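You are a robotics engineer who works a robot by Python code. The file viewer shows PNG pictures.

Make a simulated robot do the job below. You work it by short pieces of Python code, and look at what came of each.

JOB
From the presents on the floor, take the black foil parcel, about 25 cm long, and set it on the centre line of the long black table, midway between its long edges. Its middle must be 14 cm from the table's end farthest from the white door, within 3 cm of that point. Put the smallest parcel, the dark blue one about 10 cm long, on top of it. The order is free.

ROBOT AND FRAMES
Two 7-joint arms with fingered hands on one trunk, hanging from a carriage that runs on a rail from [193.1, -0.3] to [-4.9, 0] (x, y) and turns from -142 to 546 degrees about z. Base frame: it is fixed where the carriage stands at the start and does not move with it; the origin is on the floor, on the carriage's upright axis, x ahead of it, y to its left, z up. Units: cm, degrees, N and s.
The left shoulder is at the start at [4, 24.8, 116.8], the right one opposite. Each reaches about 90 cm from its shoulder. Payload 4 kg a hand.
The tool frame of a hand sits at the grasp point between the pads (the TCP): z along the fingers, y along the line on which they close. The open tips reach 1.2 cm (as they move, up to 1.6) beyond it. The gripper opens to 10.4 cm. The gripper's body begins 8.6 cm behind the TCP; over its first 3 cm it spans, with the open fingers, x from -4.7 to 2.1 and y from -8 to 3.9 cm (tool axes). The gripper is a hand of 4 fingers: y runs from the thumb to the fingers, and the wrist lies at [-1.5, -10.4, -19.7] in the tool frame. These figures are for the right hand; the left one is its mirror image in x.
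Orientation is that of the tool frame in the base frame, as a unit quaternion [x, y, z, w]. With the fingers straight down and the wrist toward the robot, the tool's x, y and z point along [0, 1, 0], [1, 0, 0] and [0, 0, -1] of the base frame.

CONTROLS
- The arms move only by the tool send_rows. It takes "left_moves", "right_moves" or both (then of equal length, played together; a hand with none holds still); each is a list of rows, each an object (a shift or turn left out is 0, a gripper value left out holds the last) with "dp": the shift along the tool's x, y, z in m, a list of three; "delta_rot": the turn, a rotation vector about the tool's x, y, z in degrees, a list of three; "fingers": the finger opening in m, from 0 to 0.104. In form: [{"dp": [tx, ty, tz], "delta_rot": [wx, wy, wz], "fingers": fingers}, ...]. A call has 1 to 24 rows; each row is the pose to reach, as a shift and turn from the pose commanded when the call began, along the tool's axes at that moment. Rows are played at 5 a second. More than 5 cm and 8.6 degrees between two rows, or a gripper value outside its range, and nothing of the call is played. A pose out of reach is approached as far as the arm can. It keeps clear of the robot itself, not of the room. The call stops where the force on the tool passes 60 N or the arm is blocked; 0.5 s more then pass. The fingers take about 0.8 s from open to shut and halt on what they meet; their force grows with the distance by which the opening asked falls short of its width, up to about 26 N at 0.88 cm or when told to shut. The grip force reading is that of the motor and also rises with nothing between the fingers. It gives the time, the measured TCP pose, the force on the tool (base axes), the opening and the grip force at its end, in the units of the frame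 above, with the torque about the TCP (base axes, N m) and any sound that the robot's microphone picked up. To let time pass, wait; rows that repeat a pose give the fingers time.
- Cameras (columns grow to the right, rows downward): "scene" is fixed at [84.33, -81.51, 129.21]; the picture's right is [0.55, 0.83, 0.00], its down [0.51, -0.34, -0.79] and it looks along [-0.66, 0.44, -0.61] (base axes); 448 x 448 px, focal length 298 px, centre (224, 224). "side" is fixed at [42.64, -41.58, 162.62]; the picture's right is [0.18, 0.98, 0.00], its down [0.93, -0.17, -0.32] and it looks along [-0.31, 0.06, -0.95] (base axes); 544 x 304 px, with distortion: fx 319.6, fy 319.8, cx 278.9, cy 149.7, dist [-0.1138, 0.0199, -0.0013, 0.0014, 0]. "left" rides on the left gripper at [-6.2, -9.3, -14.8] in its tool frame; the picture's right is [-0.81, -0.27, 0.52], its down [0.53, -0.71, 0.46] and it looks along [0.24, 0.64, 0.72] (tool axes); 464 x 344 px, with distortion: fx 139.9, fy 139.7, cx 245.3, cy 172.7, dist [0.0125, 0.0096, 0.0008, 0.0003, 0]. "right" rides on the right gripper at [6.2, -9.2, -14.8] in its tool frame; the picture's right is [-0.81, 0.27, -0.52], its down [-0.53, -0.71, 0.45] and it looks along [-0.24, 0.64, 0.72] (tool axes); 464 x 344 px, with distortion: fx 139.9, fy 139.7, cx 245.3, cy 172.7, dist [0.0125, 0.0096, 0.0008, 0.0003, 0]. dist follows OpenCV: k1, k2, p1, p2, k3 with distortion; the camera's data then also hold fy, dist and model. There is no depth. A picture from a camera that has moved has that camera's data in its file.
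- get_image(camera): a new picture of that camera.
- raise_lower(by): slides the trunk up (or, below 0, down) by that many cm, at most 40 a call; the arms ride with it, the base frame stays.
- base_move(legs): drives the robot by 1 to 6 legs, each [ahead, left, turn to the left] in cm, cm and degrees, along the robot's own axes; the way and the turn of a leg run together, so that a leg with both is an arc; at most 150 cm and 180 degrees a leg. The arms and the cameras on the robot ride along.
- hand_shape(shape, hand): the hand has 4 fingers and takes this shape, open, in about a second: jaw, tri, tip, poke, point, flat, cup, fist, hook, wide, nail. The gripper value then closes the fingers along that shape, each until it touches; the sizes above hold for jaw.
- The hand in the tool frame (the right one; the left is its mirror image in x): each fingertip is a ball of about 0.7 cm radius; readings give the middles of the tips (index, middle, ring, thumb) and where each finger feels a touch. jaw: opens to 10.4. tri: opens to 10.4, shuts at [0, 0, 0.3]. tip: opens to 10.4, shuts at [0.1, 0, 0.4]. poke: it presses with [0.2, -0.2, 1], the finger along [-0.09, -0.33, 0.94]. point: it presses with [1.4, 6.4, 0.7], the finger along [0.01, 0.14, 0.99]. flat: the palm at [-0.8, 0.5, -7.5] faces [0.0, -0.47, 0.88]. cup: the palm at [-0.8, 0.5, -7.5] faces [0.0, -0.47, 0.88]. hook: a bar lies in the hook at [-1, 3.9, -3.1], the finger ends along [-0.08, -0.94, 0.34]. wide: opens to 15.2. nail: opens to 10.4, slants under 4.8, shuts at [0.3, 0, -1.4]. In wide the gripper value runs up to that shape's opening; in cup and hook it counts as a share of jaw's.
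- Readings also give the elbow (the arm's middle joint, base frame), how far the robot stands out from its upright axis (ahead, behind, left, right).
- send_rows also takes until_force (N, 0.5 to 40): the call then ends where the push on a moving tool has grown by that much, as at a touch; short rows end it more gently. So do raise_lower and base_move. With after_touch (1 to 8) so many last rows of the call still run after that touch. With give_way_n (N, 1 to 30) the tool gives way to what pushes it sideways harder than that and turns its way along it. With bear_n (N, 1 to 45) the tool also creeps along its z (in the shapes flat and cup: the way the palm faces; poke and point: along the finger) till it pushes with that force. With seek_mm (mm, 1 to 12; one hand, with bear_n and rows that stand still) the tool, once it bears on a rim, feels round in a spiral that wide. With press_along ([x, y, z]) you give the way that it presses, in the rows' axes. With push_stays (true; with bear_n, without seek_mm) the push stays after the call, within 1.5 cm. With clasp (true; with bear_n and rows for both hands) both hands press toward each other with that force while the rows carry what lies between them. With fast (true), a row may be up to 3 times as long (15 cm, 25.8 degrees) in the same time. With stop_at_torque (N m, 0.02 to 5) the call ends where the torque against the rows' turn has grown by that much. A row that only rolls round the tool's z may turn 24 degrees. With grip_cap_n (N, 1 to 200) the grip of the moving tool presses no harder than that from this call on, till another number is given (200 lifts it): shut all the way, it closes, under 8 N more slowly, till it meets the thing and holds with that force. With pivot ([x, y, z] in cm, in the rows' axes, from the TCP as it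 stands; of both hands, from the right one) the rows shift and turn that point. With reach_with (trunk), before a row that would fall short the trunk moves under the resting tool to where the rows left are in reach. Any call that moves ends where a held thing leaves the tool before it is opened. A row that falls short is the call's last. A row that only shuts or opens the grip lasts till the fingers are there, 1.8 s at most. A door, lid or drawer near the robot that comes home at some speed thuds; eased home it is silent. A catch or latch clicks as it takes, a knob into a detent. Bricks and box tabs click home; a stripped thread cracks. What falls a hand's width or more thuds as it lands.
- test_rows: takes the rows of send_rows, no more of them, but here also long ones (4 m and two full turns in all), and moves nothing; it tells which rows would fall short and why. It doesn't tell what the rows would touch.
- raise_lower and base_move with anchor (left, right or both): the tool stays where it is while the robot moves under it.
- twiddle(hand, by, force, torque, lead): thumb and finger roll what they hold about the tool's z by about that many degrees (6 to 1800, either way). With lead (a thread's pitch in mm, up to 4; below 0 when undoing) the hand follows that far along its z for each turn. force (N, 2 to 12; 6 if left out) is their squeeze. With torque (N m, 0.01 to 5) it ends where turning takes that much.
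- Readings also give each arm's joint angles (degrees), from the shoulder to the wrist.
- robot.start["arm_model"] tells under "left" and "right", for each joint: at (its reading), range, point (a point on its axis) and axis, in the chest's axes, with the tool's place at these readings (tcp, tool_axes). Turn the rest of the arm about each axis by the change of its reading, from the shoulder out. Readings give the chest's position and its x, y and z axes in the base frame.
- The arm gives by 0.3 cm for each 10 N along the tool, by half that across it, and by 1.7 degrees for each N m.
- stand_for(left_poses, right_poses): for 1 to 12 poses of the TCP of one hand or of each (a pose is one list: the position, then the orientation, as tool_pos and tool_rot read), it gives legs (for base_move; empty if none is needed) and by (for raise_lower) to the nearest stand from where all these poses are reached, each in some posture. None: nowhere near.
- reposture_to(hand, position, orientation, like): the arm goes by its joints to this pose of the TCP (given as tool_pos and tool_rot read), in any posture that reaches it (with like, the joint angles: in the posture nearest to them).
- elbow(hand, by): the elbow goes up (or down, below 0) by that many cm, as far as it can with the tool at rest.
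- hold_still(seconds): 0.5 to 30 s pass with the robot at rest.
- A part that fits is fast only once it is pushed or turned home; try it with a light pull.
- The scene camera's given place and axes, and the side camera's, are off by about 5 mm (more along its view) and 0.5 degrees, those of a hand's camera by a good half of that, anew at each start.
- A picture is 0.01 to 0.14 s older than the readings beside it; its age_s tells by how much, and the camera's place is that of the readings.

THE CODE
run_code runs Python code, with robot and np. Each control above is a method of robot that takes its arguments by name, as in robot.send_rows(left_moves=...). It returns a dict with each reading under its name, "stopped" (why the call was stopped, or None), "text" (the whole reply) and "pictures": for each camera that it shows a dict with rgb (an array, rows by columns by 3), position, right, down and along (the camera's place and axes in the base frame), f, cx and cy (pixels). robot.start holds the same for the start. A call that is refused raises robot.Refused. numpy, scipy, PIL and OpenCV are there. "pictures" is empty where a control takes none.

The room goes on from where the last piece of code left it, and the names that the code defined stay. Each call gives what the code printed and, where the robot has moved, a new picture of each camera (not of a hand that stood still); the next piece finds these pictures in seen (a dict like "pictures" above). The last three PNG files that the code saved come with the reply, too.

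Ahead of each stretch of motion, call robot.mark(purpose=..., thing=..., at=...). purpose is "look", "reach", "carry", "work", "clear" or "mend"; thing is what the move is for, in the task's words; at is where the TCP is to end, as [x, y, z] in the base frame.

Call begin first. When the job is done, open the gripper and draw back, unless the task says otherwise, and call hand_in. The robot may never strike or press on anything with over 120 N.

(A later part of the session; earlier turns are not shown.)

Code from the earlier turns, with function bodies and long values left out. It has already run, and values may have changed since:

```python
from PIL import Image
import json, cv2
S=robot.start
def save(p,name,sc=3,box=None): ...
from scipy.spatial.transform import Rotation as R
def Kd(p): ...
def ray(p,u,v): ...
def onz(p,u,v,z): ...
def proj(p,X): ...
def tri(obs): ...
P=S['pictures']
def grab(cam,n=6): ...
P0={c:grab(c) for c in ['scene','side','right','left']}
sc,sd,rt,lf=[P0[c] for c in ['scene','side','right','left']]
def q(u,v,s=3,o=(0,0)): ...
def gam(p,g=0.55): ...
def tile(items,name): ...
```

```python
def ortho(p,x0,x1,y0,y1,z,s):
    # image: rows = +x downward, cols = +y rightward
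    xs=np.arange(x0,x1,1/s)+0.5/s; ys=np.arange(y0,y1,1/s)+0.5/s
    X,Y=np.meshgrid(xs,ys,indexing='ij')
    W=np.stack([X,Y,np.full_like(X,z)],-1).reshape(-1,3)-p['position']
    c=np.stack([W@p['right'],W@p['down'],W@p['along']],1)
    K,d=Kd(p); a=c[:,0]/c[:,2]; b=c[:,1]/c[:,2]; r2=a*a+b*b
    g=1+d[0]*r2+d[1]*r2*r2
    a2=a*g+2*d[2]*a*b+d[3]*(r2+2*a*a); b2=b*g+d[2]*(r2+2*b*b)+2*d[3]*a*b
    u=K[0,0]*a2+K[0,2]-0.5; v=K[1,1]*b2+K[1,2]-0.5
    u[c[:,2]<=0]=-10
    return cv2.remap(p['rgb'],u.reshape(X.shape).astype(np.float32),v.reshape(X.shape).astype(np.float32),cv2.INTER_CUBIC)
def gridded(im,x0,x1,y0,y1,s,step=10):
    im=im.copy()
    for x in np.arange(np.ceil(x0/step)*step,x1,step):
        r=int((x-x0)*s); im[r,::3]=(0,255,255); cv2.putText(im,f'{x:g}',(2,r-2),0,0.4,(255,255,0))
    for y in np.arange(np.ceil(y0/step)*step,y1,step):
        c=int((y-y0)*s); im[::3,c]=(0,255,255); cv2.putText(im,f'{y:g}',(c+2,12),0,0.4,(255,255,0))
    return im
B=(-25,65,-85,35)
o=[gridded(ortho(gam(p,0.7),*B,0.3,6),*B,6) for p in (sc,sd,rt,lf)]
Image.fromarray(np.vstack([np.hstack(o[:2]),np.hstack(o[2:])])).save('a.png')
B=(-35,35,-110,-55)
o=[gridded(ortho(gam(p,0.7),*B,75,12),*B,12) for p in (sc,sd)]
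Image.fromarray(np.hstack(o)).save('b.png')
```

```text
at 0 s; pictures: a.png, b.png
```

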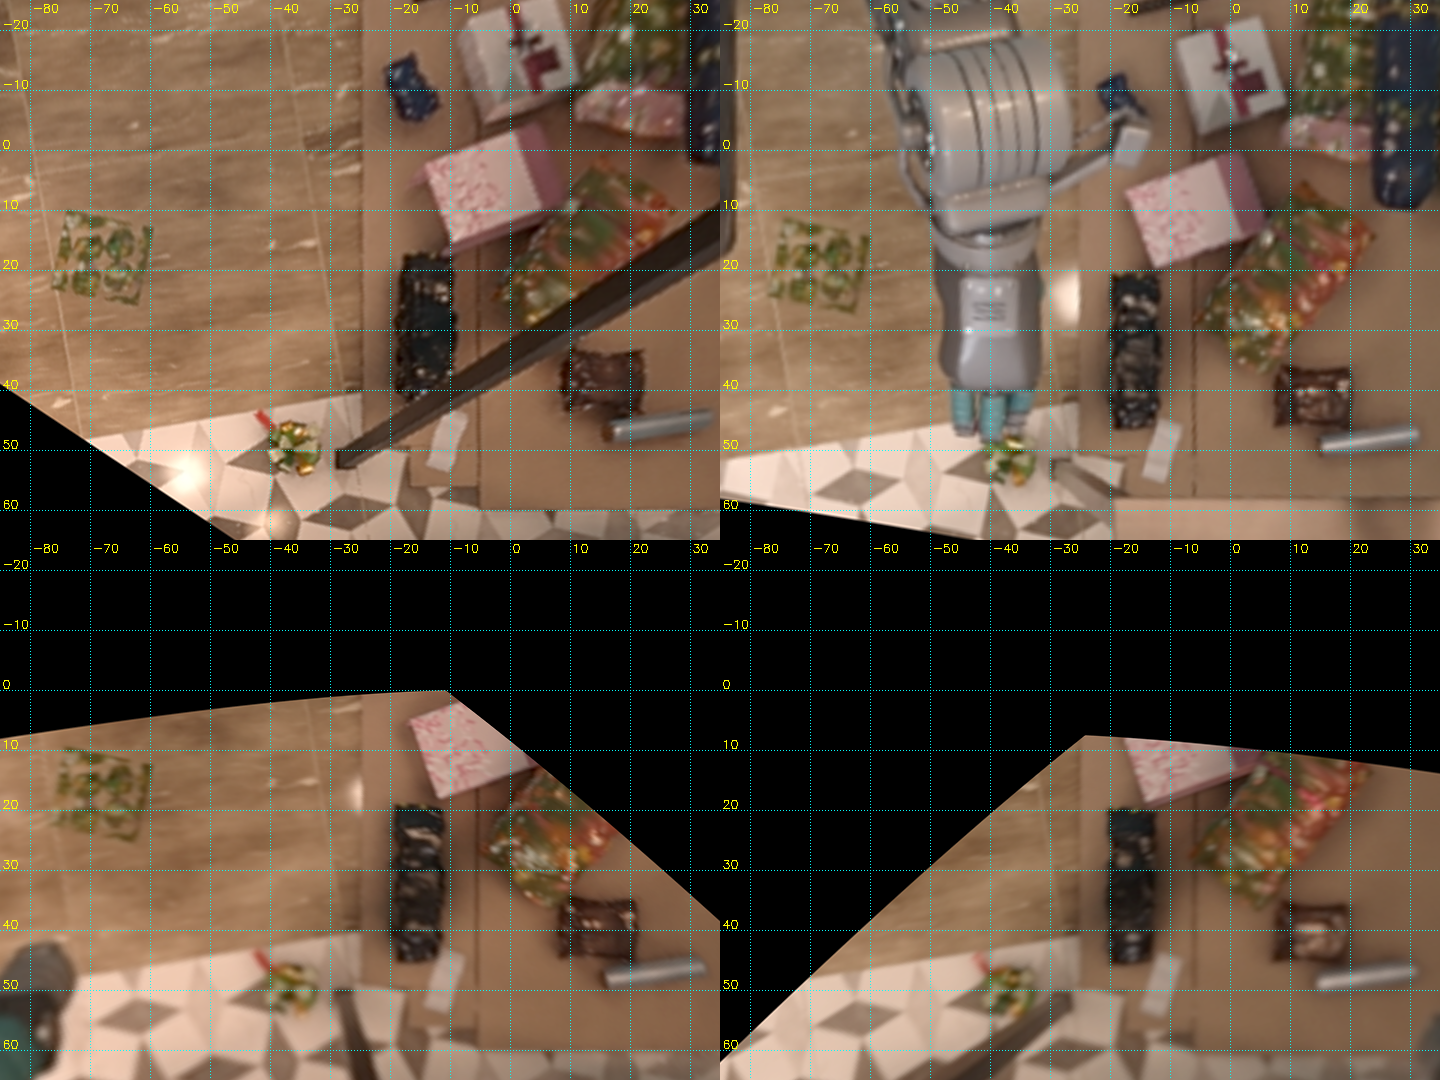

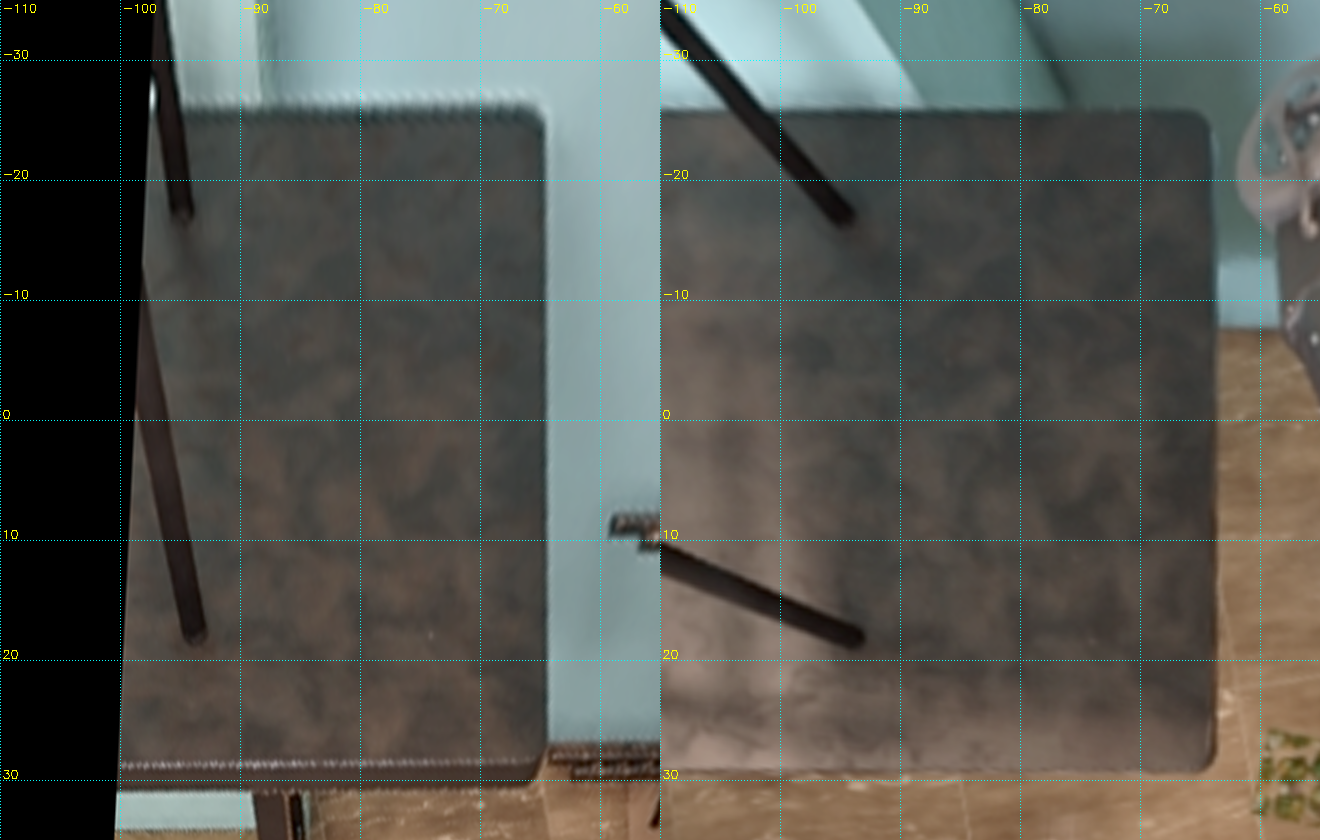

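```python
from scipy.optimize import least_squares
AM=S['arm_model']
def fk(h,qd):
    m=AM[h]; Rm=np.eye(3); t=np.zeros(3); pts=[]
    for i in range(7):
        p=np.array(m['point'][i]); a=np.array(m['axis'][i]); a=a/np.linalg.norm(a)
        pts.append(Rm@p+t)
        Ri=R.from_rotvec(a*np.radians(qd[i]-m['at'][i])).as_matrix()
        t=Rm@(p-Ri@p)+t; Rm=Rm@Ri
    return Rm@np.array(m['tcp'])+t, Rm@np.array(m['tool_axes']).T, np.array(pts)
def down(psi):
    c,s=np.cos(np.radians(psi)),np.sin(np.radians(psi))
    y=np.array([c,s,0]); z=np.array([0,0,-1.]); return np.stack([np.cross(y,z),y,z],1)
def ik(h,p,Rt,q0,w=0.01):
    lo,hi=np.array(AM[h]['range']).T
    q0=np.clip(q0,lo+0.5,hi-0.5)
    def f(qq):
        a,b,_=fk(h,qq); return np.r_[a-p,R.from_matrix(b@Rt.T).as_rotvec()*40,w*(qq-q0)]
    r=least_squares(f,q0,bounds=(lo,hi)); return r.x,np.linalg.norm(r.fun[:6])
q0=np.array(AM['right']['at'])
for e in (2,10,20,30,40):
    qq=q0.copy(); qq[3]=e; _,_,pt=fk('right',qq); print(e,np.linalg.norm(pt[5]-pt[1]))
def Q(M): return [float(v) for v in R.from_matrix(M).as_quat()]
for nm,pp,ps in (('black+',[32.5,-16.3,2.3],90),('black-',[32.5,-16.3,2.3],-90),('blue+',[-7.5,-18.5,1.8],115),('blue-',[-7.5,-18.5,1.8],-65),('place0',[1.6,-78,77.5],0),('place-90',[1.6,-78,77.5],-90)):
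    r=robot.stand_for(right_poses=[pp+Q(down(ps))]); print(nm,r['text'])
```

```text
2 67.69875086246046
10 67.8809843684473
20 67.64450093257874
30 66.89402802655624
40 65.63530546479542
black+ legs: None
by: None
black- legs: None
by: None
blue+ legs: None
by: None
blue- legs: None
by: None
place0 legs: [[-4.54, 0.01, 0.0]]
by: -20.0
place-90 legs: []
by: 0.0
at 0 s; pictures: scene, side
```

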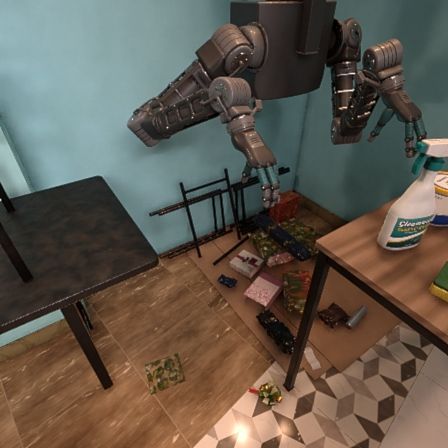

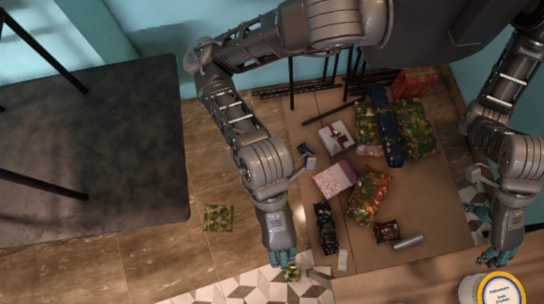

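```python
last=S
def pose(h,r=None):
    r=r or last
    return np.array(r[h+'_tool_pos'],float), R.from_quat(r[h+'_tool_rot']).as_matrix()
def row(p0,R0,p,Rt,f=None):
    d={'dp':[float(v) for v in R0.T@(np.array(p)-p0)/100],'delta_rot':[float(v) for v in R.from_matrix(R0.T@Rt).as_rotvec(degrees=True)]}
    if f is not None: d['fingers']=float(f)
    return d
p0,R0=pose('right')
for xc in (18,24,28):
    for z in (2.3,):
        rows=[row(p0,R0,[25,-30,60],down(45)),row(p0,R0,[32.5-xc,-16.3,45],down(90)),row(p0,R0,[32.5-xc,-16.3,z+29],down(90))]
        print(xc,z,robot.test_rows(right_moves=rows)['text'])
for z in (3,5,8,12):
    print(z,robot.stand_for(right_poses=[[32.5,-16.3,z]+Q(down(90))])['text'],robot.stand_for(right_poses=[[-7.5,-18.5,z]+Q(down(115))])['text'])
```

```text
18 2.3 every row is in reach
right fingertips at the last pose, as now bent (base frame): [[13.8, -10.5, 31.0], [15.5, -10.4, 30.9], [17.2, -10.4, 31.3], [14.4, -22.2, 31.1]]
24 2.3 every row is in reach
right fingertips at the last pose, as now bent (base frame): [[7.8, -10.5, 31.0], [9.5, -10.4, 30.9], [11.2, -10.4, 31.3], [8.4, -22.2, 31.1]]
28 2.3 every row is in reach
right fingertips at the last pose, as now bent (base frame): [[3.8, -10.5, 31.0], [5.5, -10.4, 30.9], [7.2, -10.4, 31.3], [4.4, -22.2, 31.1]]
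3 legs: None
by: None legs: None
by: None
5 legs: None
by: None legs: None
by: None
8 legs: None
by: None legs: None
by: None
12 legs: None
by: None legs: None
by: None
at 0 s; pictures: scene, side
```

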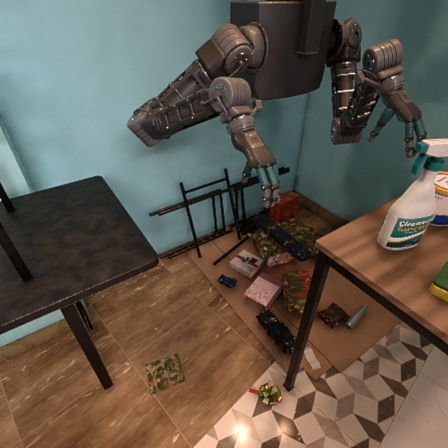

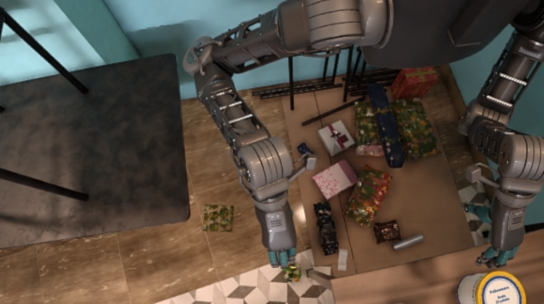

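```python
for xc in (18,22,26):
    for z in (1,0,-1,-3,-6):
        rows=[row(p0,R0,[25,-30,60],down(45)),row(p0,R0,[32.5-xc,-16.3,45],down(90)),row(p0,R0,[32.5-xc,-16.3,z+29],down(90))]
        print(xc,z,robot.test_rows(right_moves=rows)['text'].split('right fingertips')[0][:260])
def sim(h,way,qs,chest=(0,0,116.85),n=8,show=True):
    qq=np.array(qs,float)
    for (pa,sa),(pb,sb) in zip(way[:-1],way[1:]):
        for t in np.linspace(0,1,n+1)[1:]:
            p=np.array(pa)*(1-t)+np.array(pb)*t; s=sa*(1-t)+sb*t
            qq,e=ik(h,p-np.array(chest),down(s),qq)
            if show and (round(t*n)%4==0): print(p.round(0),round(s),qq.round(0),round(e,2),'elbow',(fk(h,qq)[2][3]+chest).round(0))
    return qq
qa=sim('right',[([37.7,-39.8,92.2],0),([30,-32,62],30),([14,-20,42],90),([10.5,-16.3,31.3],90)],q0)
print()
ql=sim('left',[([45.85,-0.9,96.8],0),([35,15,85],0),([18,30,62],0)],AM['left']['at'])
```

```text
18 1 every row is in reach

18 0 right hand would fall short: row 3 (row 3: the arm is stretched; short by 1.1 cm and 0.0 degrees; the last pose is in reach with the trunk moved by -10.0 cm; with reach_with the robot looks for a place from which the rows are in reach)

18 -1 right hand would fall short: row 3 (row 3: the arm is stretched; short by 2.1 cm and 0.0 degrees; the last pose is in reach with the trunk moved by -10.0 cm; with reach_with the robot looks for a place from which the rows are in reach)

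18 -3 right hand would fall short: row 3 (row 3: the arm is stretched; short by 4.1 cm and 0.0 degrees; the last pose is in reach with the trunk moved by -10.0 cm; with reach_with the robot looks for a place from which the rows are in reach)

18 -6 right hand would fall short: row 3 (row 3: the arm is stretched; short by 7.1 cm and 0.0 degrees; the last pose is in reach with the trunk moved by -15.0 cm; with reach_with the robot looks for a place from which the rows are in reach)

22 1 every row is in reach

22 0 right hand would fall short: row 3 (row 3: the arm is stretched; short by 0.5 cm and 0.0 degrees; the last pose is in reach with the trunk moved by -10.0 cm; with reach_with the robot looks for a place from which the rows are in reach)

22 -1 right hand would fall short: row 3 (row 3: the arm is stretched; short by 1.5 cm and 0.0 degrees; the last pose is in reach with the trunk moved by -10.0 cm; with reach_with the robot looks for a place from which the rows are in reach)

22 -3 right hand would fall short: row 3 (row 3: the arm is stretched; short by 3.5 cm and 0.0 degrees; the last pose is in reach with the trunk moved by -10.0 cm; with reach_with the robot looks for a place from which the rows are in reach)

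22 -6 right hand would fall short: row 3 (row 3: the arm is stretched; short by 6.5 cm and 0.0 degrees; the last pose is in reach with the trunk moved by -15.0 cm; with reach_with the robot looks for a place from which the rows are in reach)

26 1 every row is in reach

26 0 every row is in reach

26 -1 right hand would fall short: row 3 (row 3: the arm is stretched; short by 1.2 cm and 0.0 degrees; the last pose is in reach with the trunk moved by -10.0 cm; with reach_with the robot looks for a place from which the rows are in reach)

26 -3 right hand would fall short: row 3 (row 3: the arm is stretched; short by 3.1 cm and 0.0 degrees; the last pose is in reach with the trunk moved by -10.0 cm; with reach_with the robot looks for a place from which the rows are in reach)

26 -6 right hand would fall short: row 3 (row 3: the arm is stretched; short by 6.2 cm and 0.0 degrees; the last pose is in reach with the trunk moved by -15.0 cm; with reach_with the robot looks for a place from which the rows are in reach)

[ 34. -36.  77.] 15 [-43.  39.  22. 134.  44. -57.  -2.] 0.0 elbow [-11. -46.  97.]
[ 30. -32.  62.] 30 [-40.  40.   1. 115.  47. -35. -24.] 0.0 elbow [-10. -46.  96.]
[ 22. -26.  52.] 60 [-31.  46. -23.  99.  71. -27. -67.] 0.01 elbow [ -6. -47.  95.]
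[ 14. -20.  42.] 90 [ -19.   34.  -37.   78.   79.  -36. -105.] 0.01 elbow [ -3. -41.  90.]
[ 12. -18.  37.] 90 [ -16.   24.  -37.   61.   84.  -34. -119.] 0.0 elbow [ -2. -37.  87.]
[ 10. -16.  31.] 90 [  -8.   12.  -32.   35.   93.  -35. -142.] 0.02 elbow [  2. -30.  85.]

[40.  7. 91.] 0 [   9.    2.  -34.  136.  -15. -110.   26.] 0.0 elbow [11. 24. 85.]
[35. 15. 85.] 0 [-11.  15. -24. 144.  -9. -96.  26.] 1.51 elbow [ 1. 32. 85.]
[26. 22. 74.] 0 [-48.  28.  -9. 144.  -7. -59.  33.] 0.33 elbow [-15.  40.  95.]
[18. 30. 62.] 0 [-64.  28.   0. 127. -11. -27.  37.] 0.0 elbow [-20.  40. 102.]
at 0 s; pictures: scene, side
```

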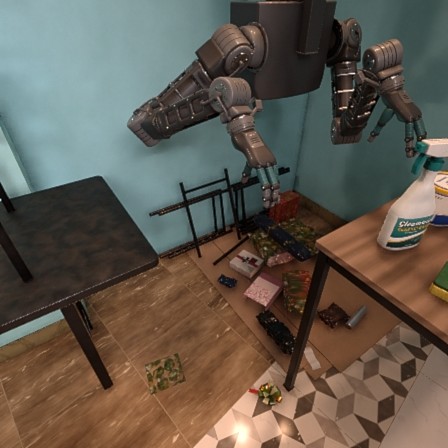

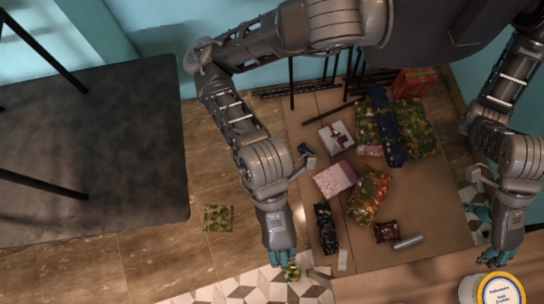

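```python
from scipy.interpolate import PchipInterpolator, CubicSpline
from scipy.spatial.transform import Slerp
def yaw(Rt): return np.degrees(np.arctan2(Rt[1,1],Rt[0,1]))
def curve(h,way,r=None):
    """way: list of (pos,psi); returns dense positions, yaws, cost"""
    p0,R0=pose(h,r)
    W=np.array([list(p0)+[yaw(R0)]]+[list(p)+[s] for p,s in way],float)
    d=np.maximum(np.linalg.norm(np.diff(W[:,:3],axis=0),axis=1),np.abs(np.diff(W[:,3]))*0.55)+1e-6
    u=np.r_[0,np.cumsum(d)]
    D=PchipInterpolator(u,W)(np.linspace(0,u[-1],400))
    c=np.maximum(np.linalg.norm(np.diff(D[:,:3],axis=0),axis=1),np.abs(np.diff(D[:,3]))*0.57)+1e-9
    return D,np.r_[0,np.cumsum(c)]
def prof(n,ein=2,eout=3):
    v=np.ones(n)
    for i in range(min(ein,n)): v[i]=min(v[i],(i+1)/(ein+1))
    for i in range(min(eout,n)): v[n-1-i]=min(v[n-1-i],(i+1)/(eout+1))
    return np.cumsum(v)/v.sum(), v.sum()
def plan(h,way,n=None,step=4.4,f=None,ein=2,eout=3,r=None):
    D,c=curve(h,way,r); p0,R0=pose(h,r)
    if n is None:
        n=2
        while c[-1]/prof(n,ein,eout)[1]>step: n+=1
    s=prof(n,ein,eout)[0]*c[-1]
    pts=np.stack([np.interp(s,c,D[:,k]) for k in range(4)],1)
    return [row(p0,R0,p[:3],down(p[3]),f) for p in pts],pts
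def brief(r):
    global last
    last=r
    print('stopped:',r['stopped'])
    for k in ('t','right_tool_pos','right_contact_force','right_moment','right_width','right_grasp_force','right_joint angles','right_elbow','left_tool_pos','left_elbow','trunk travel left (down, up)','robot x, y, heading','stands out'):
        if k in r: print(' ',k,r[k])
    print('  yaw',round(yaw(pose('right',r)[1]),1),'z axis',pose('right',r)[1][:,2].round(3))
    known=set(S.keys())
    for k in r:
        if k not in known: print(' ',k,r[k])
rr,pr=plan('right',[([28,-31,64],35),([10.5,-16.3,45],90)])
rl,pl=plan('left',[([34,17,82],8),([15,32,62],20)],n=len(rr))
print(len(rr)); print(pr.round(1)[::3]); print(pl.round(1)[::3])
print(robot.test_rows(right_moves=rr,left_moves=rl)['text'])
```

```text
17
[[ 37.5 -39.5  90.8   1.2]
 [ 34.7 -36.9  79.8  11.7]
 [ 30.2 -32.9  68.2  27.6]
 [ 24.1 -27.6  57.9  47.9]
 [ 16.8 -21.5  50.   70.9]
 [ 11.1 -16.8  45.4  88.1]]
[[45.3  0.1 96.1  0.4]
 [40.9  7.8 90.3  3.4]
 [35.2 15.6 83.4  7.2]
 [28.7 22.3 76.  11.5]
 [21.4 28.1 68.4 16. ]
 [15.7 31.6 62.7 19.6]]
left hand would fall short: row 7, 8, 9, 10, 11, 12, 13, 14, 15, 16, 17 (row 7: joint 4 at its end (1 is at the shoulder); short by 1.1 cm and 0.0 degrees; another posture of the arm reaches the last pose; with reach_with the robot looks for a place from which the rows are in reach)
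left fingertips at the last pose, as now bent (base frame): [[20.8, 33.5, 61.7], [20.3, 35.2, 61.6], [19.8, 36.8, 62.0], [9.6, 30.1, 61.8]]
right fingertips at the last pose, as now bent (base frame): [[9.9, -10.5, 44.7], [11.6, -10.4, 44.6], [13.3, -10.4, 45.0], [10.4, -22.2, 44.8]]
at 0 s; pictures: scene, side
```

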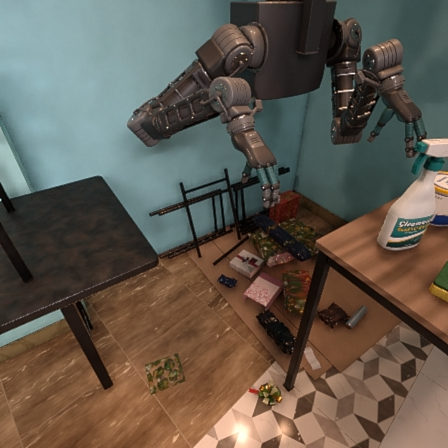

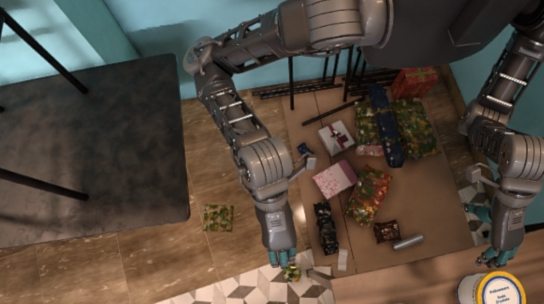

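```python
for way in ([([38,10,78],0),([27,22,64],0),([15,30,58],0)],[([38,10,78],0),([28,21,65],5),([16,30,60],10)]):
    rl,pl=plan('left',way,n=len(rr))
    print(pl.round(1)[::3])
    print(robot.test_rows(right_moves=rr,left_moves=rl)['text'])
```

```text
[[45.5 -0.3 95.6  0. ]
 [42.1  4.7 86.2  0. ]
 [37.2 11.  76.6  0. ]
 [31.3 17.9 68.1  0. ]
 [23.3 24.9 61.6  0. ]
 [15.9 29.5 58.3  0. ]]
every row is in reach
left fingertips at the last pose, as now bent (base frame): [[20.9, 29.5, 57.7], [21.0, 31.2, 57.6], [21.1, 32.9, 58.0], [9.2, 30.1, 57.8]]
right fingertips at the last pose, as now bent (base frame): [[9.9, -10.5, 44.7], [11.6, -10.4, 44.6], [13.3, -10.4, 45.0], [10.4, -22.2, 44.8]]
[[45.5 -0.3 95.6  0. ]
 [42.2  4.5 86.5  0. ]
 [37.5 10.6 77.1  0. ]
 [31.8 17.2 68.6  2.9]
 [24.  24.4 62.7  6.8]
 [16.8 29.4 60.2  9.7]]
every row is in reach
left fingertips at the last pose, as now bent (base frame): [[21.9, 30.5, 59.7], [21.7, 32.2, 59.6], [21.5, 33.9, 60.0], [10.3, 29.1, 59.8]]
right fingertips at the last pose, as now bent (base frame): [[9.9, -10.5, 44.7], [11.6, -10.4, 44.6], [13.3, -10.4, 45.0], [10.4, -22.2, 44.8]]
at 0 s; pictures: scene, side
```

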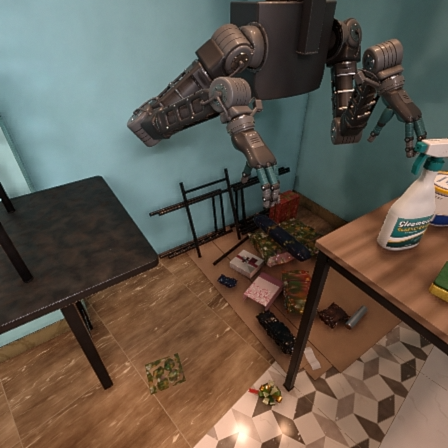

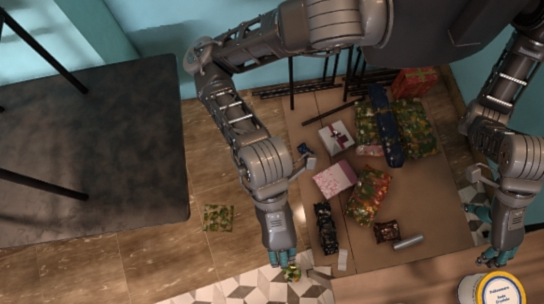

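```python
print('long blue end',tri([(sc,*q(908,765)),(sd,*q(1186,485))]),tri([(sc,*q(780,655)),(sd,*q(1130,265))]))
rl,pl=plan('left',[([36.5,9,80],0),([28,21,66],5),([16,31,61],10)],n=len(rr))
t=robot.test_rows(right_moves=rr,left_moves=rl)['text']; print(t[:200])
if t.startswith('every'):
    robot.mark(purpose='reach',thing='black foil parcel',at=[32.5,-16.3,2.5])
    brief(robot.send_rows(right_moves=rr,left_moves=rl))
```

```text
long blue end (array([ 9.61, 20.76, 16.62]), [np.float64(0.74), np.float64(0.74)]) (array([-30.9 ,  23.42,  15.58]), [np.float64(0.45), np.float64(0.45)])
every row is in reach
left fingertips at the last pose, as now bent (base frame): [[21.9, 31.5, 60.7], [21.7, 33.2, 60.6], [21.5, 34.9, 61.0], [10.3, 30.1, 60.8]]
right fingertips at the last pose, as
stopped: None
  t 3.9
  right_tool_pos [10.34, -16.13, 45.03]
  right_contact_force [-0.4, 0.4, 0.6]
  right_moment [0.02, 0.01, -0.04]
  right_width 10.36
  right_grasp_force 0.0
  right_joint angles [-22.5, 38.8, -44.6, 88.9, 68.4, -29.1, -89.1]
  right_elbow [-4.31, -43.55, 91.33]
  left_tool_pos [16.21, 31.16, 60.91]
  left_elbow [-12.52, 50.09, 104.41]
  trunk travel left (down, up) [-29.0, 47.3]
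  robot x, y, heading [-0.04, 0.12, -0.0]
  stands out [24.2, 20.0, 58.4, 51.8]
  yaw 90.1 z axis [-0.     0.004 -1.   ]
  left joints allow a turn about the tool's z of [300.0, -120.0]
  right joints allow a turn about the tool's z of [80.0, -210.0]
at 4 s; pictures: scene, right, left, side
```

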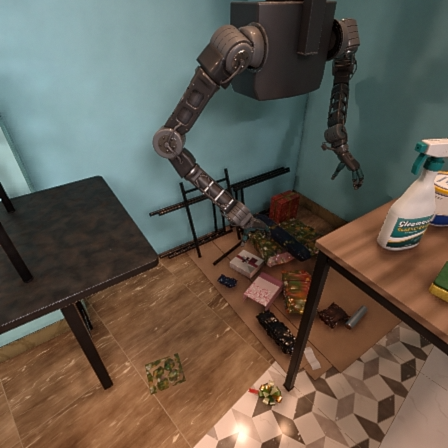

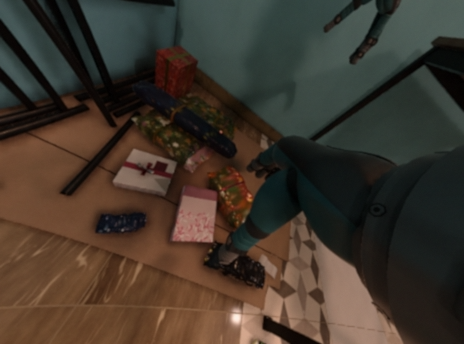

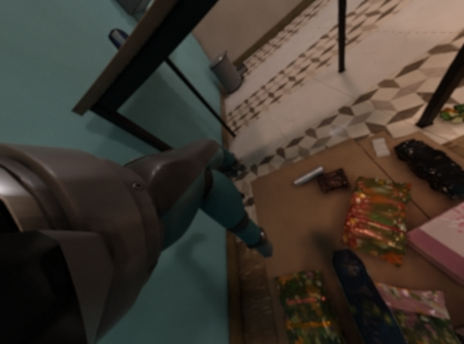

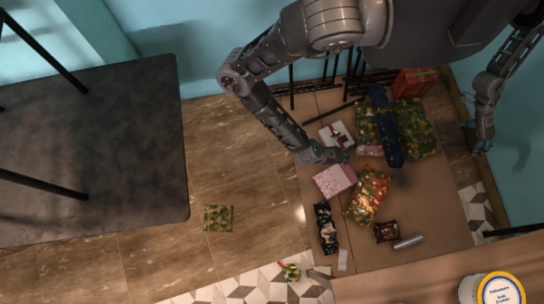

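```python
P1={c:grab(c,4) for c in ['scene','side','right','left']}
brief(robot.base_move(legs=[[22,0,0]]))
if last['stopped'] is None:
    P2={c:grab(c,4) for c in ['right']}
    brief(robot.raise_lower(by=-29))
    P3={c:grab(c,4) for c in ['scene','side','right','left']}
    save(gam(P3['right'],0.7),'a.png',3)
    save(gam(P1['right'],0.7),'b.png',3)
    save(gam(P2['right'],0.7),'c.png',3)
```

```text
stopped: None
  t 5.4
  right_tool_pos [32.69, -16.21, 45.13]
  right_contact_force [1.4, 0.5, -0.2]
  right_moment [0.01, 0.09, 0.02]
  right_width 10.36
  right_grasp_force 0.0
  right_joint angles [-22.5, 38.8, -44.5, 88.9, 67.8, -29.1, -88.6]
  right_elbow [17.77, -43.36, 91.17]
  left_tool_pos [38.36, 31.03, 61.07]
  left_elbow [9.46, 49.97, 104.31]
  trunk travel left (down, up) [-29.0, 47.3]
  robot x, y, heading [21.52, -0.11, 0.1]
  stands out [24.4, 19.6, 58.4, 51.8]
  yaw 90.0 z axis [ 0.002 -0.004 -1.   ]
stopped: None
  t 9.6
  right_tool_pos [32.28, -16.23, 16.14]
  right_contact_force [-0.1, -0.3, 0.2]
  right_moment [0.02, 0.01, -0.01]
  right_width 10.36
  right_grasp_force 0.0
  right_joint angles [-22.5, 38.7, -44.5, 88.8, 67.8, -29.0, -88.7]
  right_elbow [17.99, -43.61, 62.22]
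  left_tool_pos [38.1, 31.14, 32.12]
  left_elbow [9.62, 50.19, 75.23]
  trunk travel left (down, up) [0.0, 76.3]
  robot x, y, heading [21.54, -0.11, 0.1]
  stands out [24.1, 20.0, 58.4, 51.8]
  yaw 90.0 z axis [ 0.    -0.004 -1.   ]
at 10 s; pictures: scene, right, left, side, a.png, b.png, c.png
```

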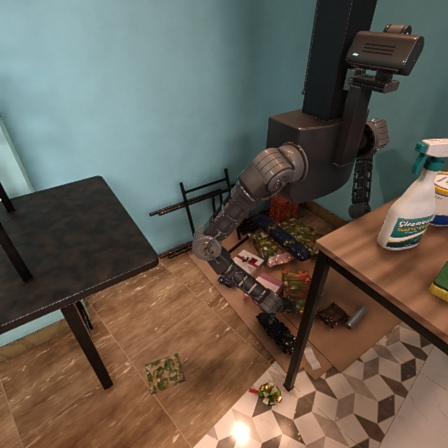

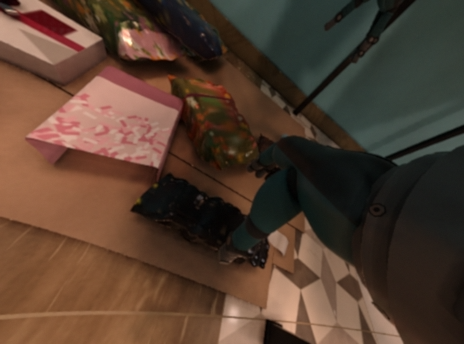

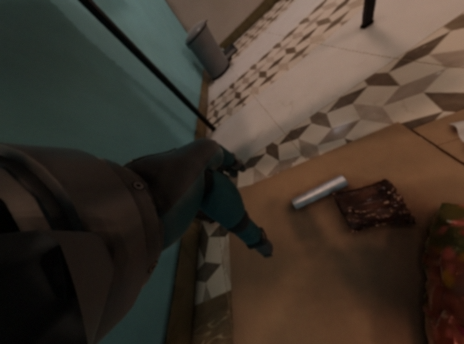

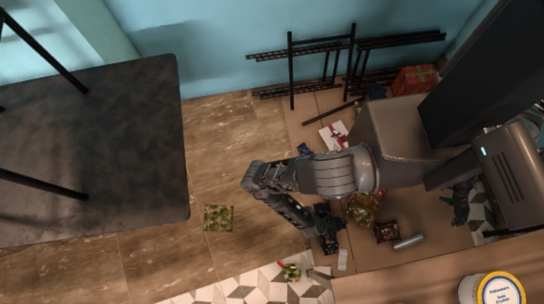

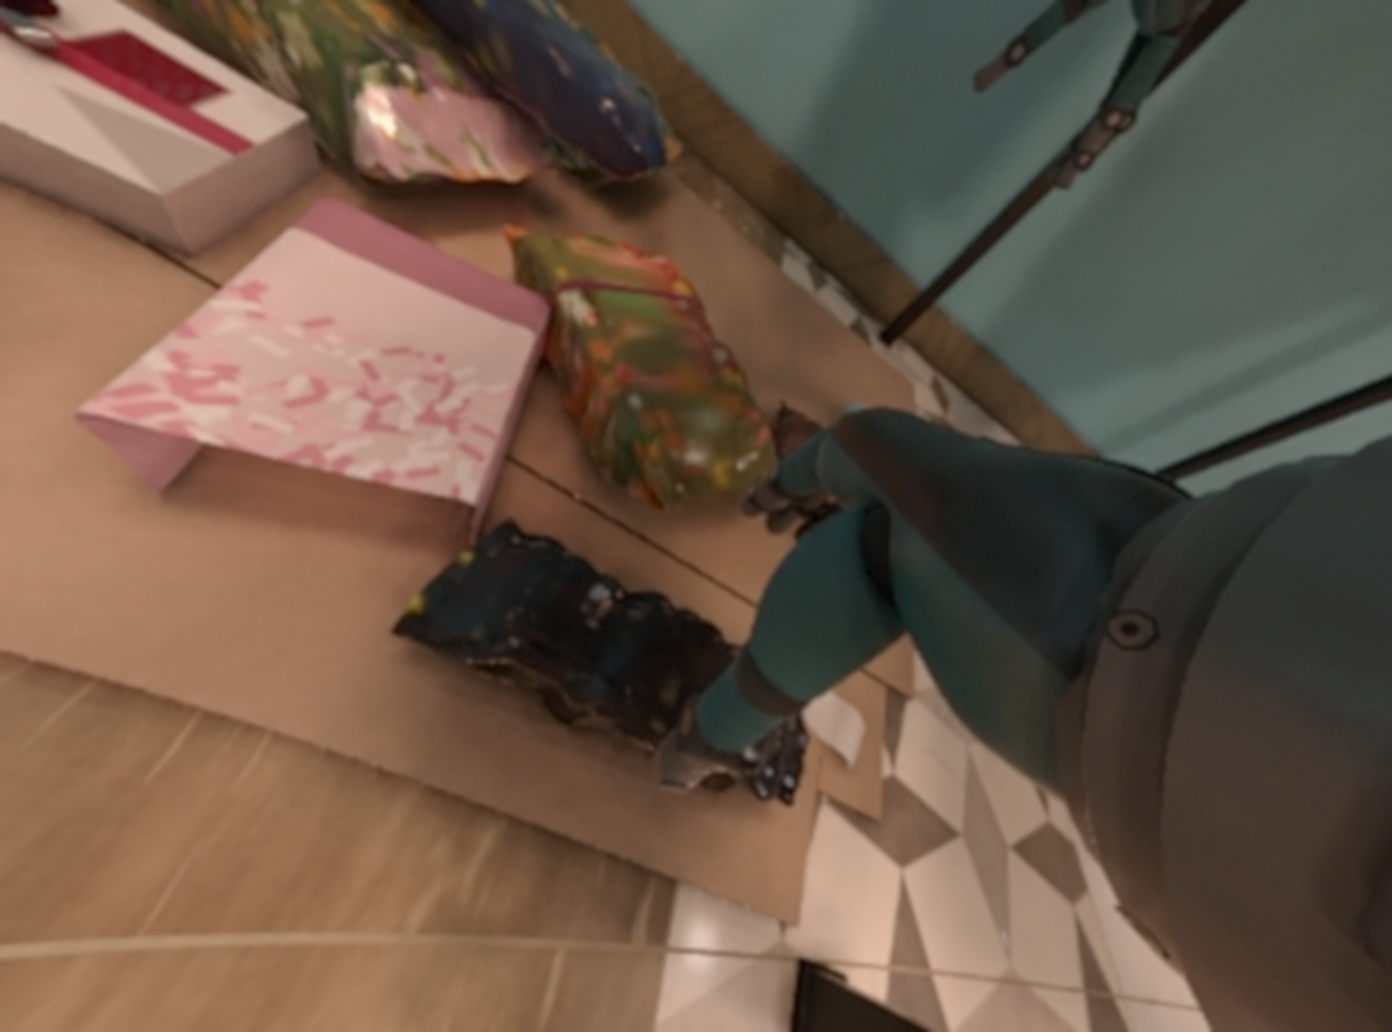

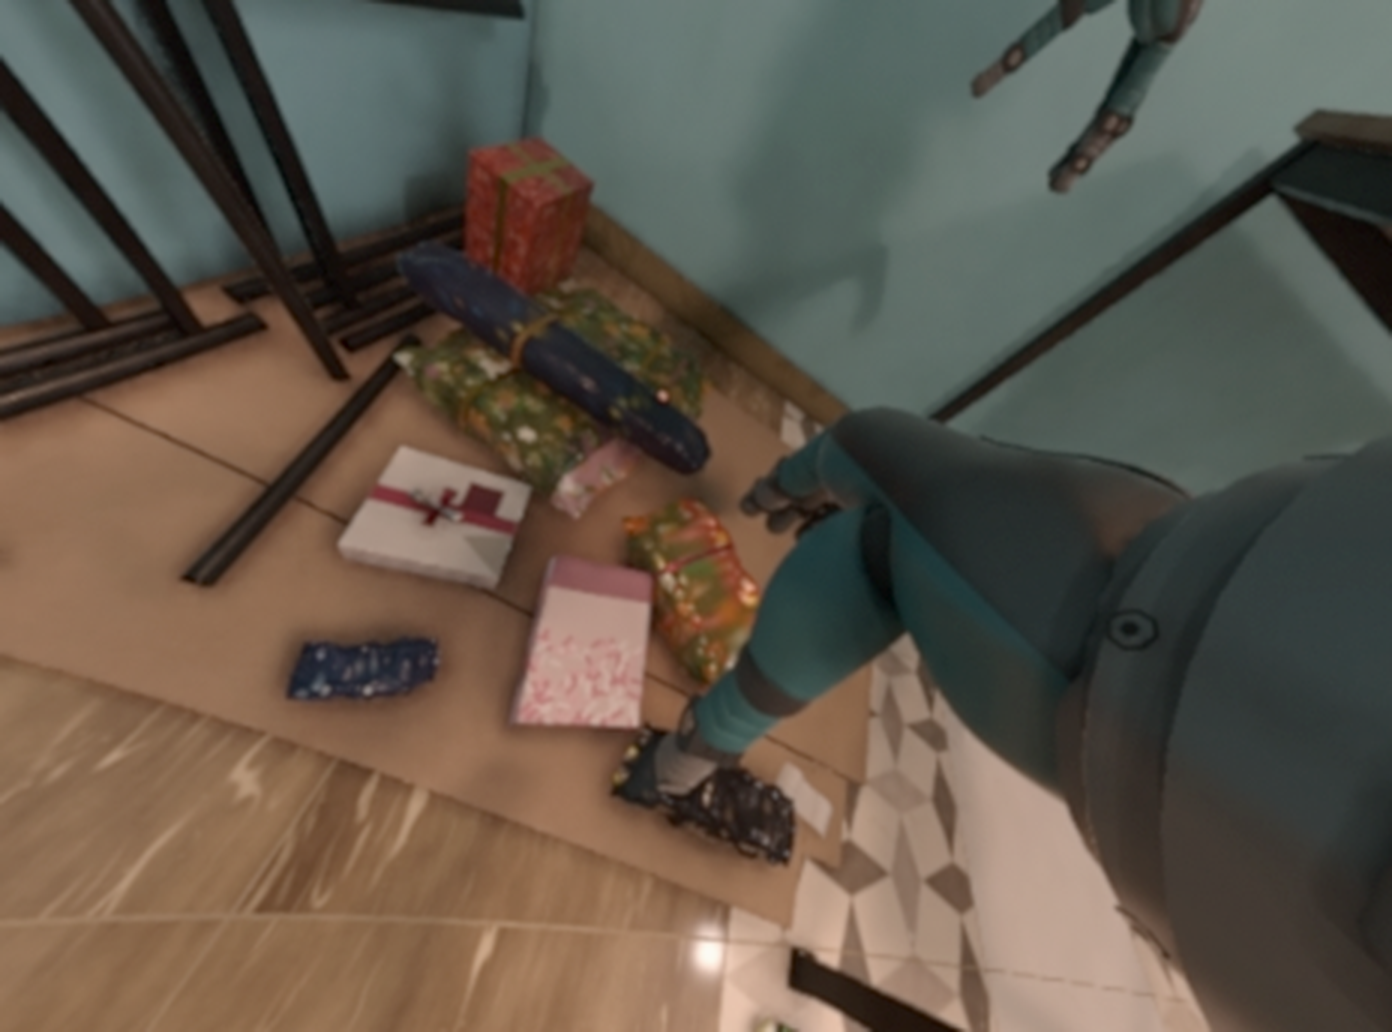

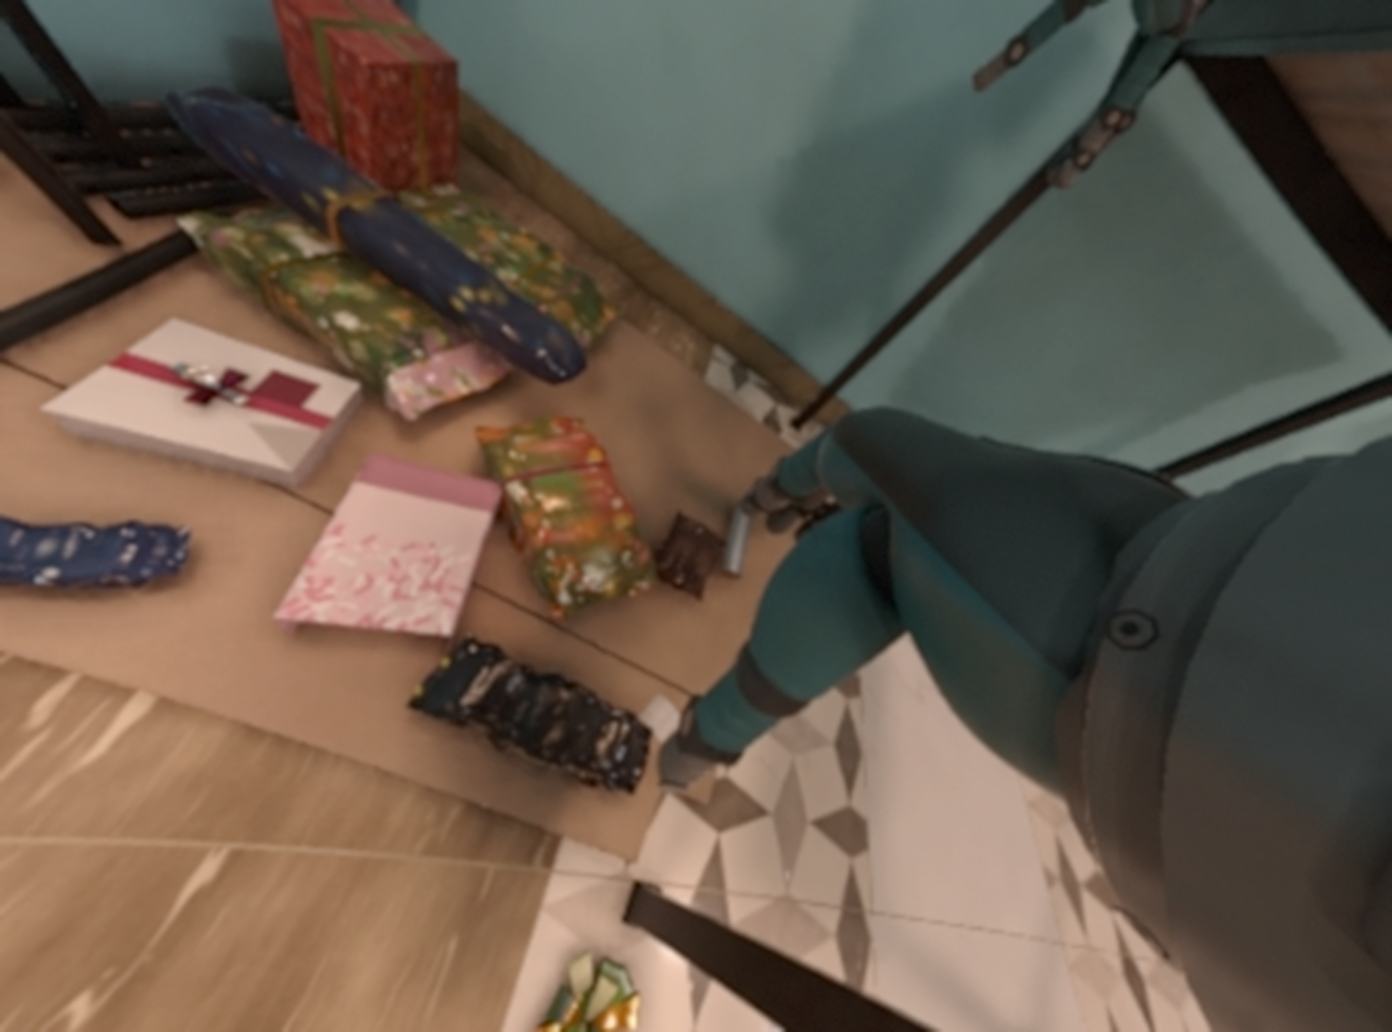

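```python
r1,r2,r3=P1['right'],P2['right'],P3['right']
print('A(-x,-y)',tri([(r1,*q(612,793)),(r2,*q(408,706)),(r3,*q(391,630))]))
print('B(-x,+y)',tri([(r1,*q(645,724)),(r2,*q(468,638)),(r3,*q(508,519))]))
print('C(+x,-y)',tri([(r1,*q(788,864)),(r2,*q(632,793)),(r3,*q(791,805))]))
print('D(+x,+y)',tri([(r1,*q(794,800)),(r2,*q(652,732))]))
print('yellow1',tri([(r2,*q(418,692)),(r3,*q(416,603)),(r1,*q(620,776))]),'yellow2',tri([(r2,*q(445,661)),(r3,*q(465,557)),(r1,*q(632,752))]))
print('pink corner',tri([(r1,*q(640,727)),(r2,*q(450,636)),(r3,*q(474,506))]))
print('pink corner2',tri([(r1,*q(512,723)),(r2,*q(276,618)),(r3,*q(77,413))]))
print('cardboard corner',tri([(r1,*q(790,927)),(r2,*q(633,862)),(r3,*q(797,924))]))
print('leg',tri([(r1,*q(790,985)),(r2,*q(624,919))]))
print('blue a',tri([(r1,*q(287,698)),(sc,*q(130,278,18,(210,265))),(sd,*q(755-630,228,18,(290,135)))]))
print('blue b',tri([(r1,*q(305,642)),(sc,*q(215,165,18,(210,265))),(sd,*q(885-630,135,18,(290,135)))]))
print('blue c',tri([(r1,*q(438,640)),(r2,*q(190,527)),(sc,*q(490,275,18,(210,265)))]))
B=(14,52,-28,-4)
views=[r1,r2,r3,P1['left'],P1['side'],P1['scene']]
o=[gridded(ortho(gam(p,0.55),*B,3.0,18),*B,18,2) for p in views]
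Image.fromarray(np.vstack([np.hstack(o[:3]),np.hstack(o[3:])])).save('a.png')
```

```text
A(-x,-y) (array([ 20.48, -20.6 ,   5.11]), [np.float64(0.04), np.float64(0.08), np.float64(0.08)])
B(-x,+y) (array([ 21.05, -13.02,   5.38]), [np.float64(0.12), np.float64(0.11), np.float64(0.19)])
C(+x,-y) (array([ 45.42, -20.08,   4.68]), [np.float64(0.04), np.float64(0.02), np.float64(0.05)])
D(+x,+y) (array([ 45.13, -13.42,   4.31]), [np.float64(0.14), np.float64(0.14)])
yellow1 (array([ 20.48, -19.12,   5.38]), [np.float64(0.18), np.float64(0.05), np.float64(0.23)]) yellow2 (array([ 20.73, -16.15,   5.55]), [np.float64(0.14), np.float64(0.06), np.float64(0.19)])
pink corner (array([ 19.81, -14.16,   7.59]), [np.float64(0.06), np.float64(0.01), np.float64(0.05)])
pink corner2 (array([  7.29, -18.37,   6.8 ]), [np.float64(0.23), np.float64(0.15), np.float64(0.18)])
cardboard corner (array([ 49.54, -25.38,   1.5 ]), [np.float64(0.05), np.float64(0.1), np.float64(0.09)])
leg (array([ 50.89, -29.93,   1.05]), [np.float64(0.03), np.float64(0.03)])
blue a (array([ -9.85, -22.95,   4.9 ]), [np.float64(0.41), np.float64(0.38), np.float64(0.73)])
blue b (array([-11.75, -18.78,   5.79]), [np.float64(0.59), np.float64(0.22), np.float64(0.78)])
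blue c (array([ -3.69, -14.18,   5.29]), [np.float64(0.08), np.float64(0.24), np.float64(0.19)])
at 10 s; pictures: a.png
```

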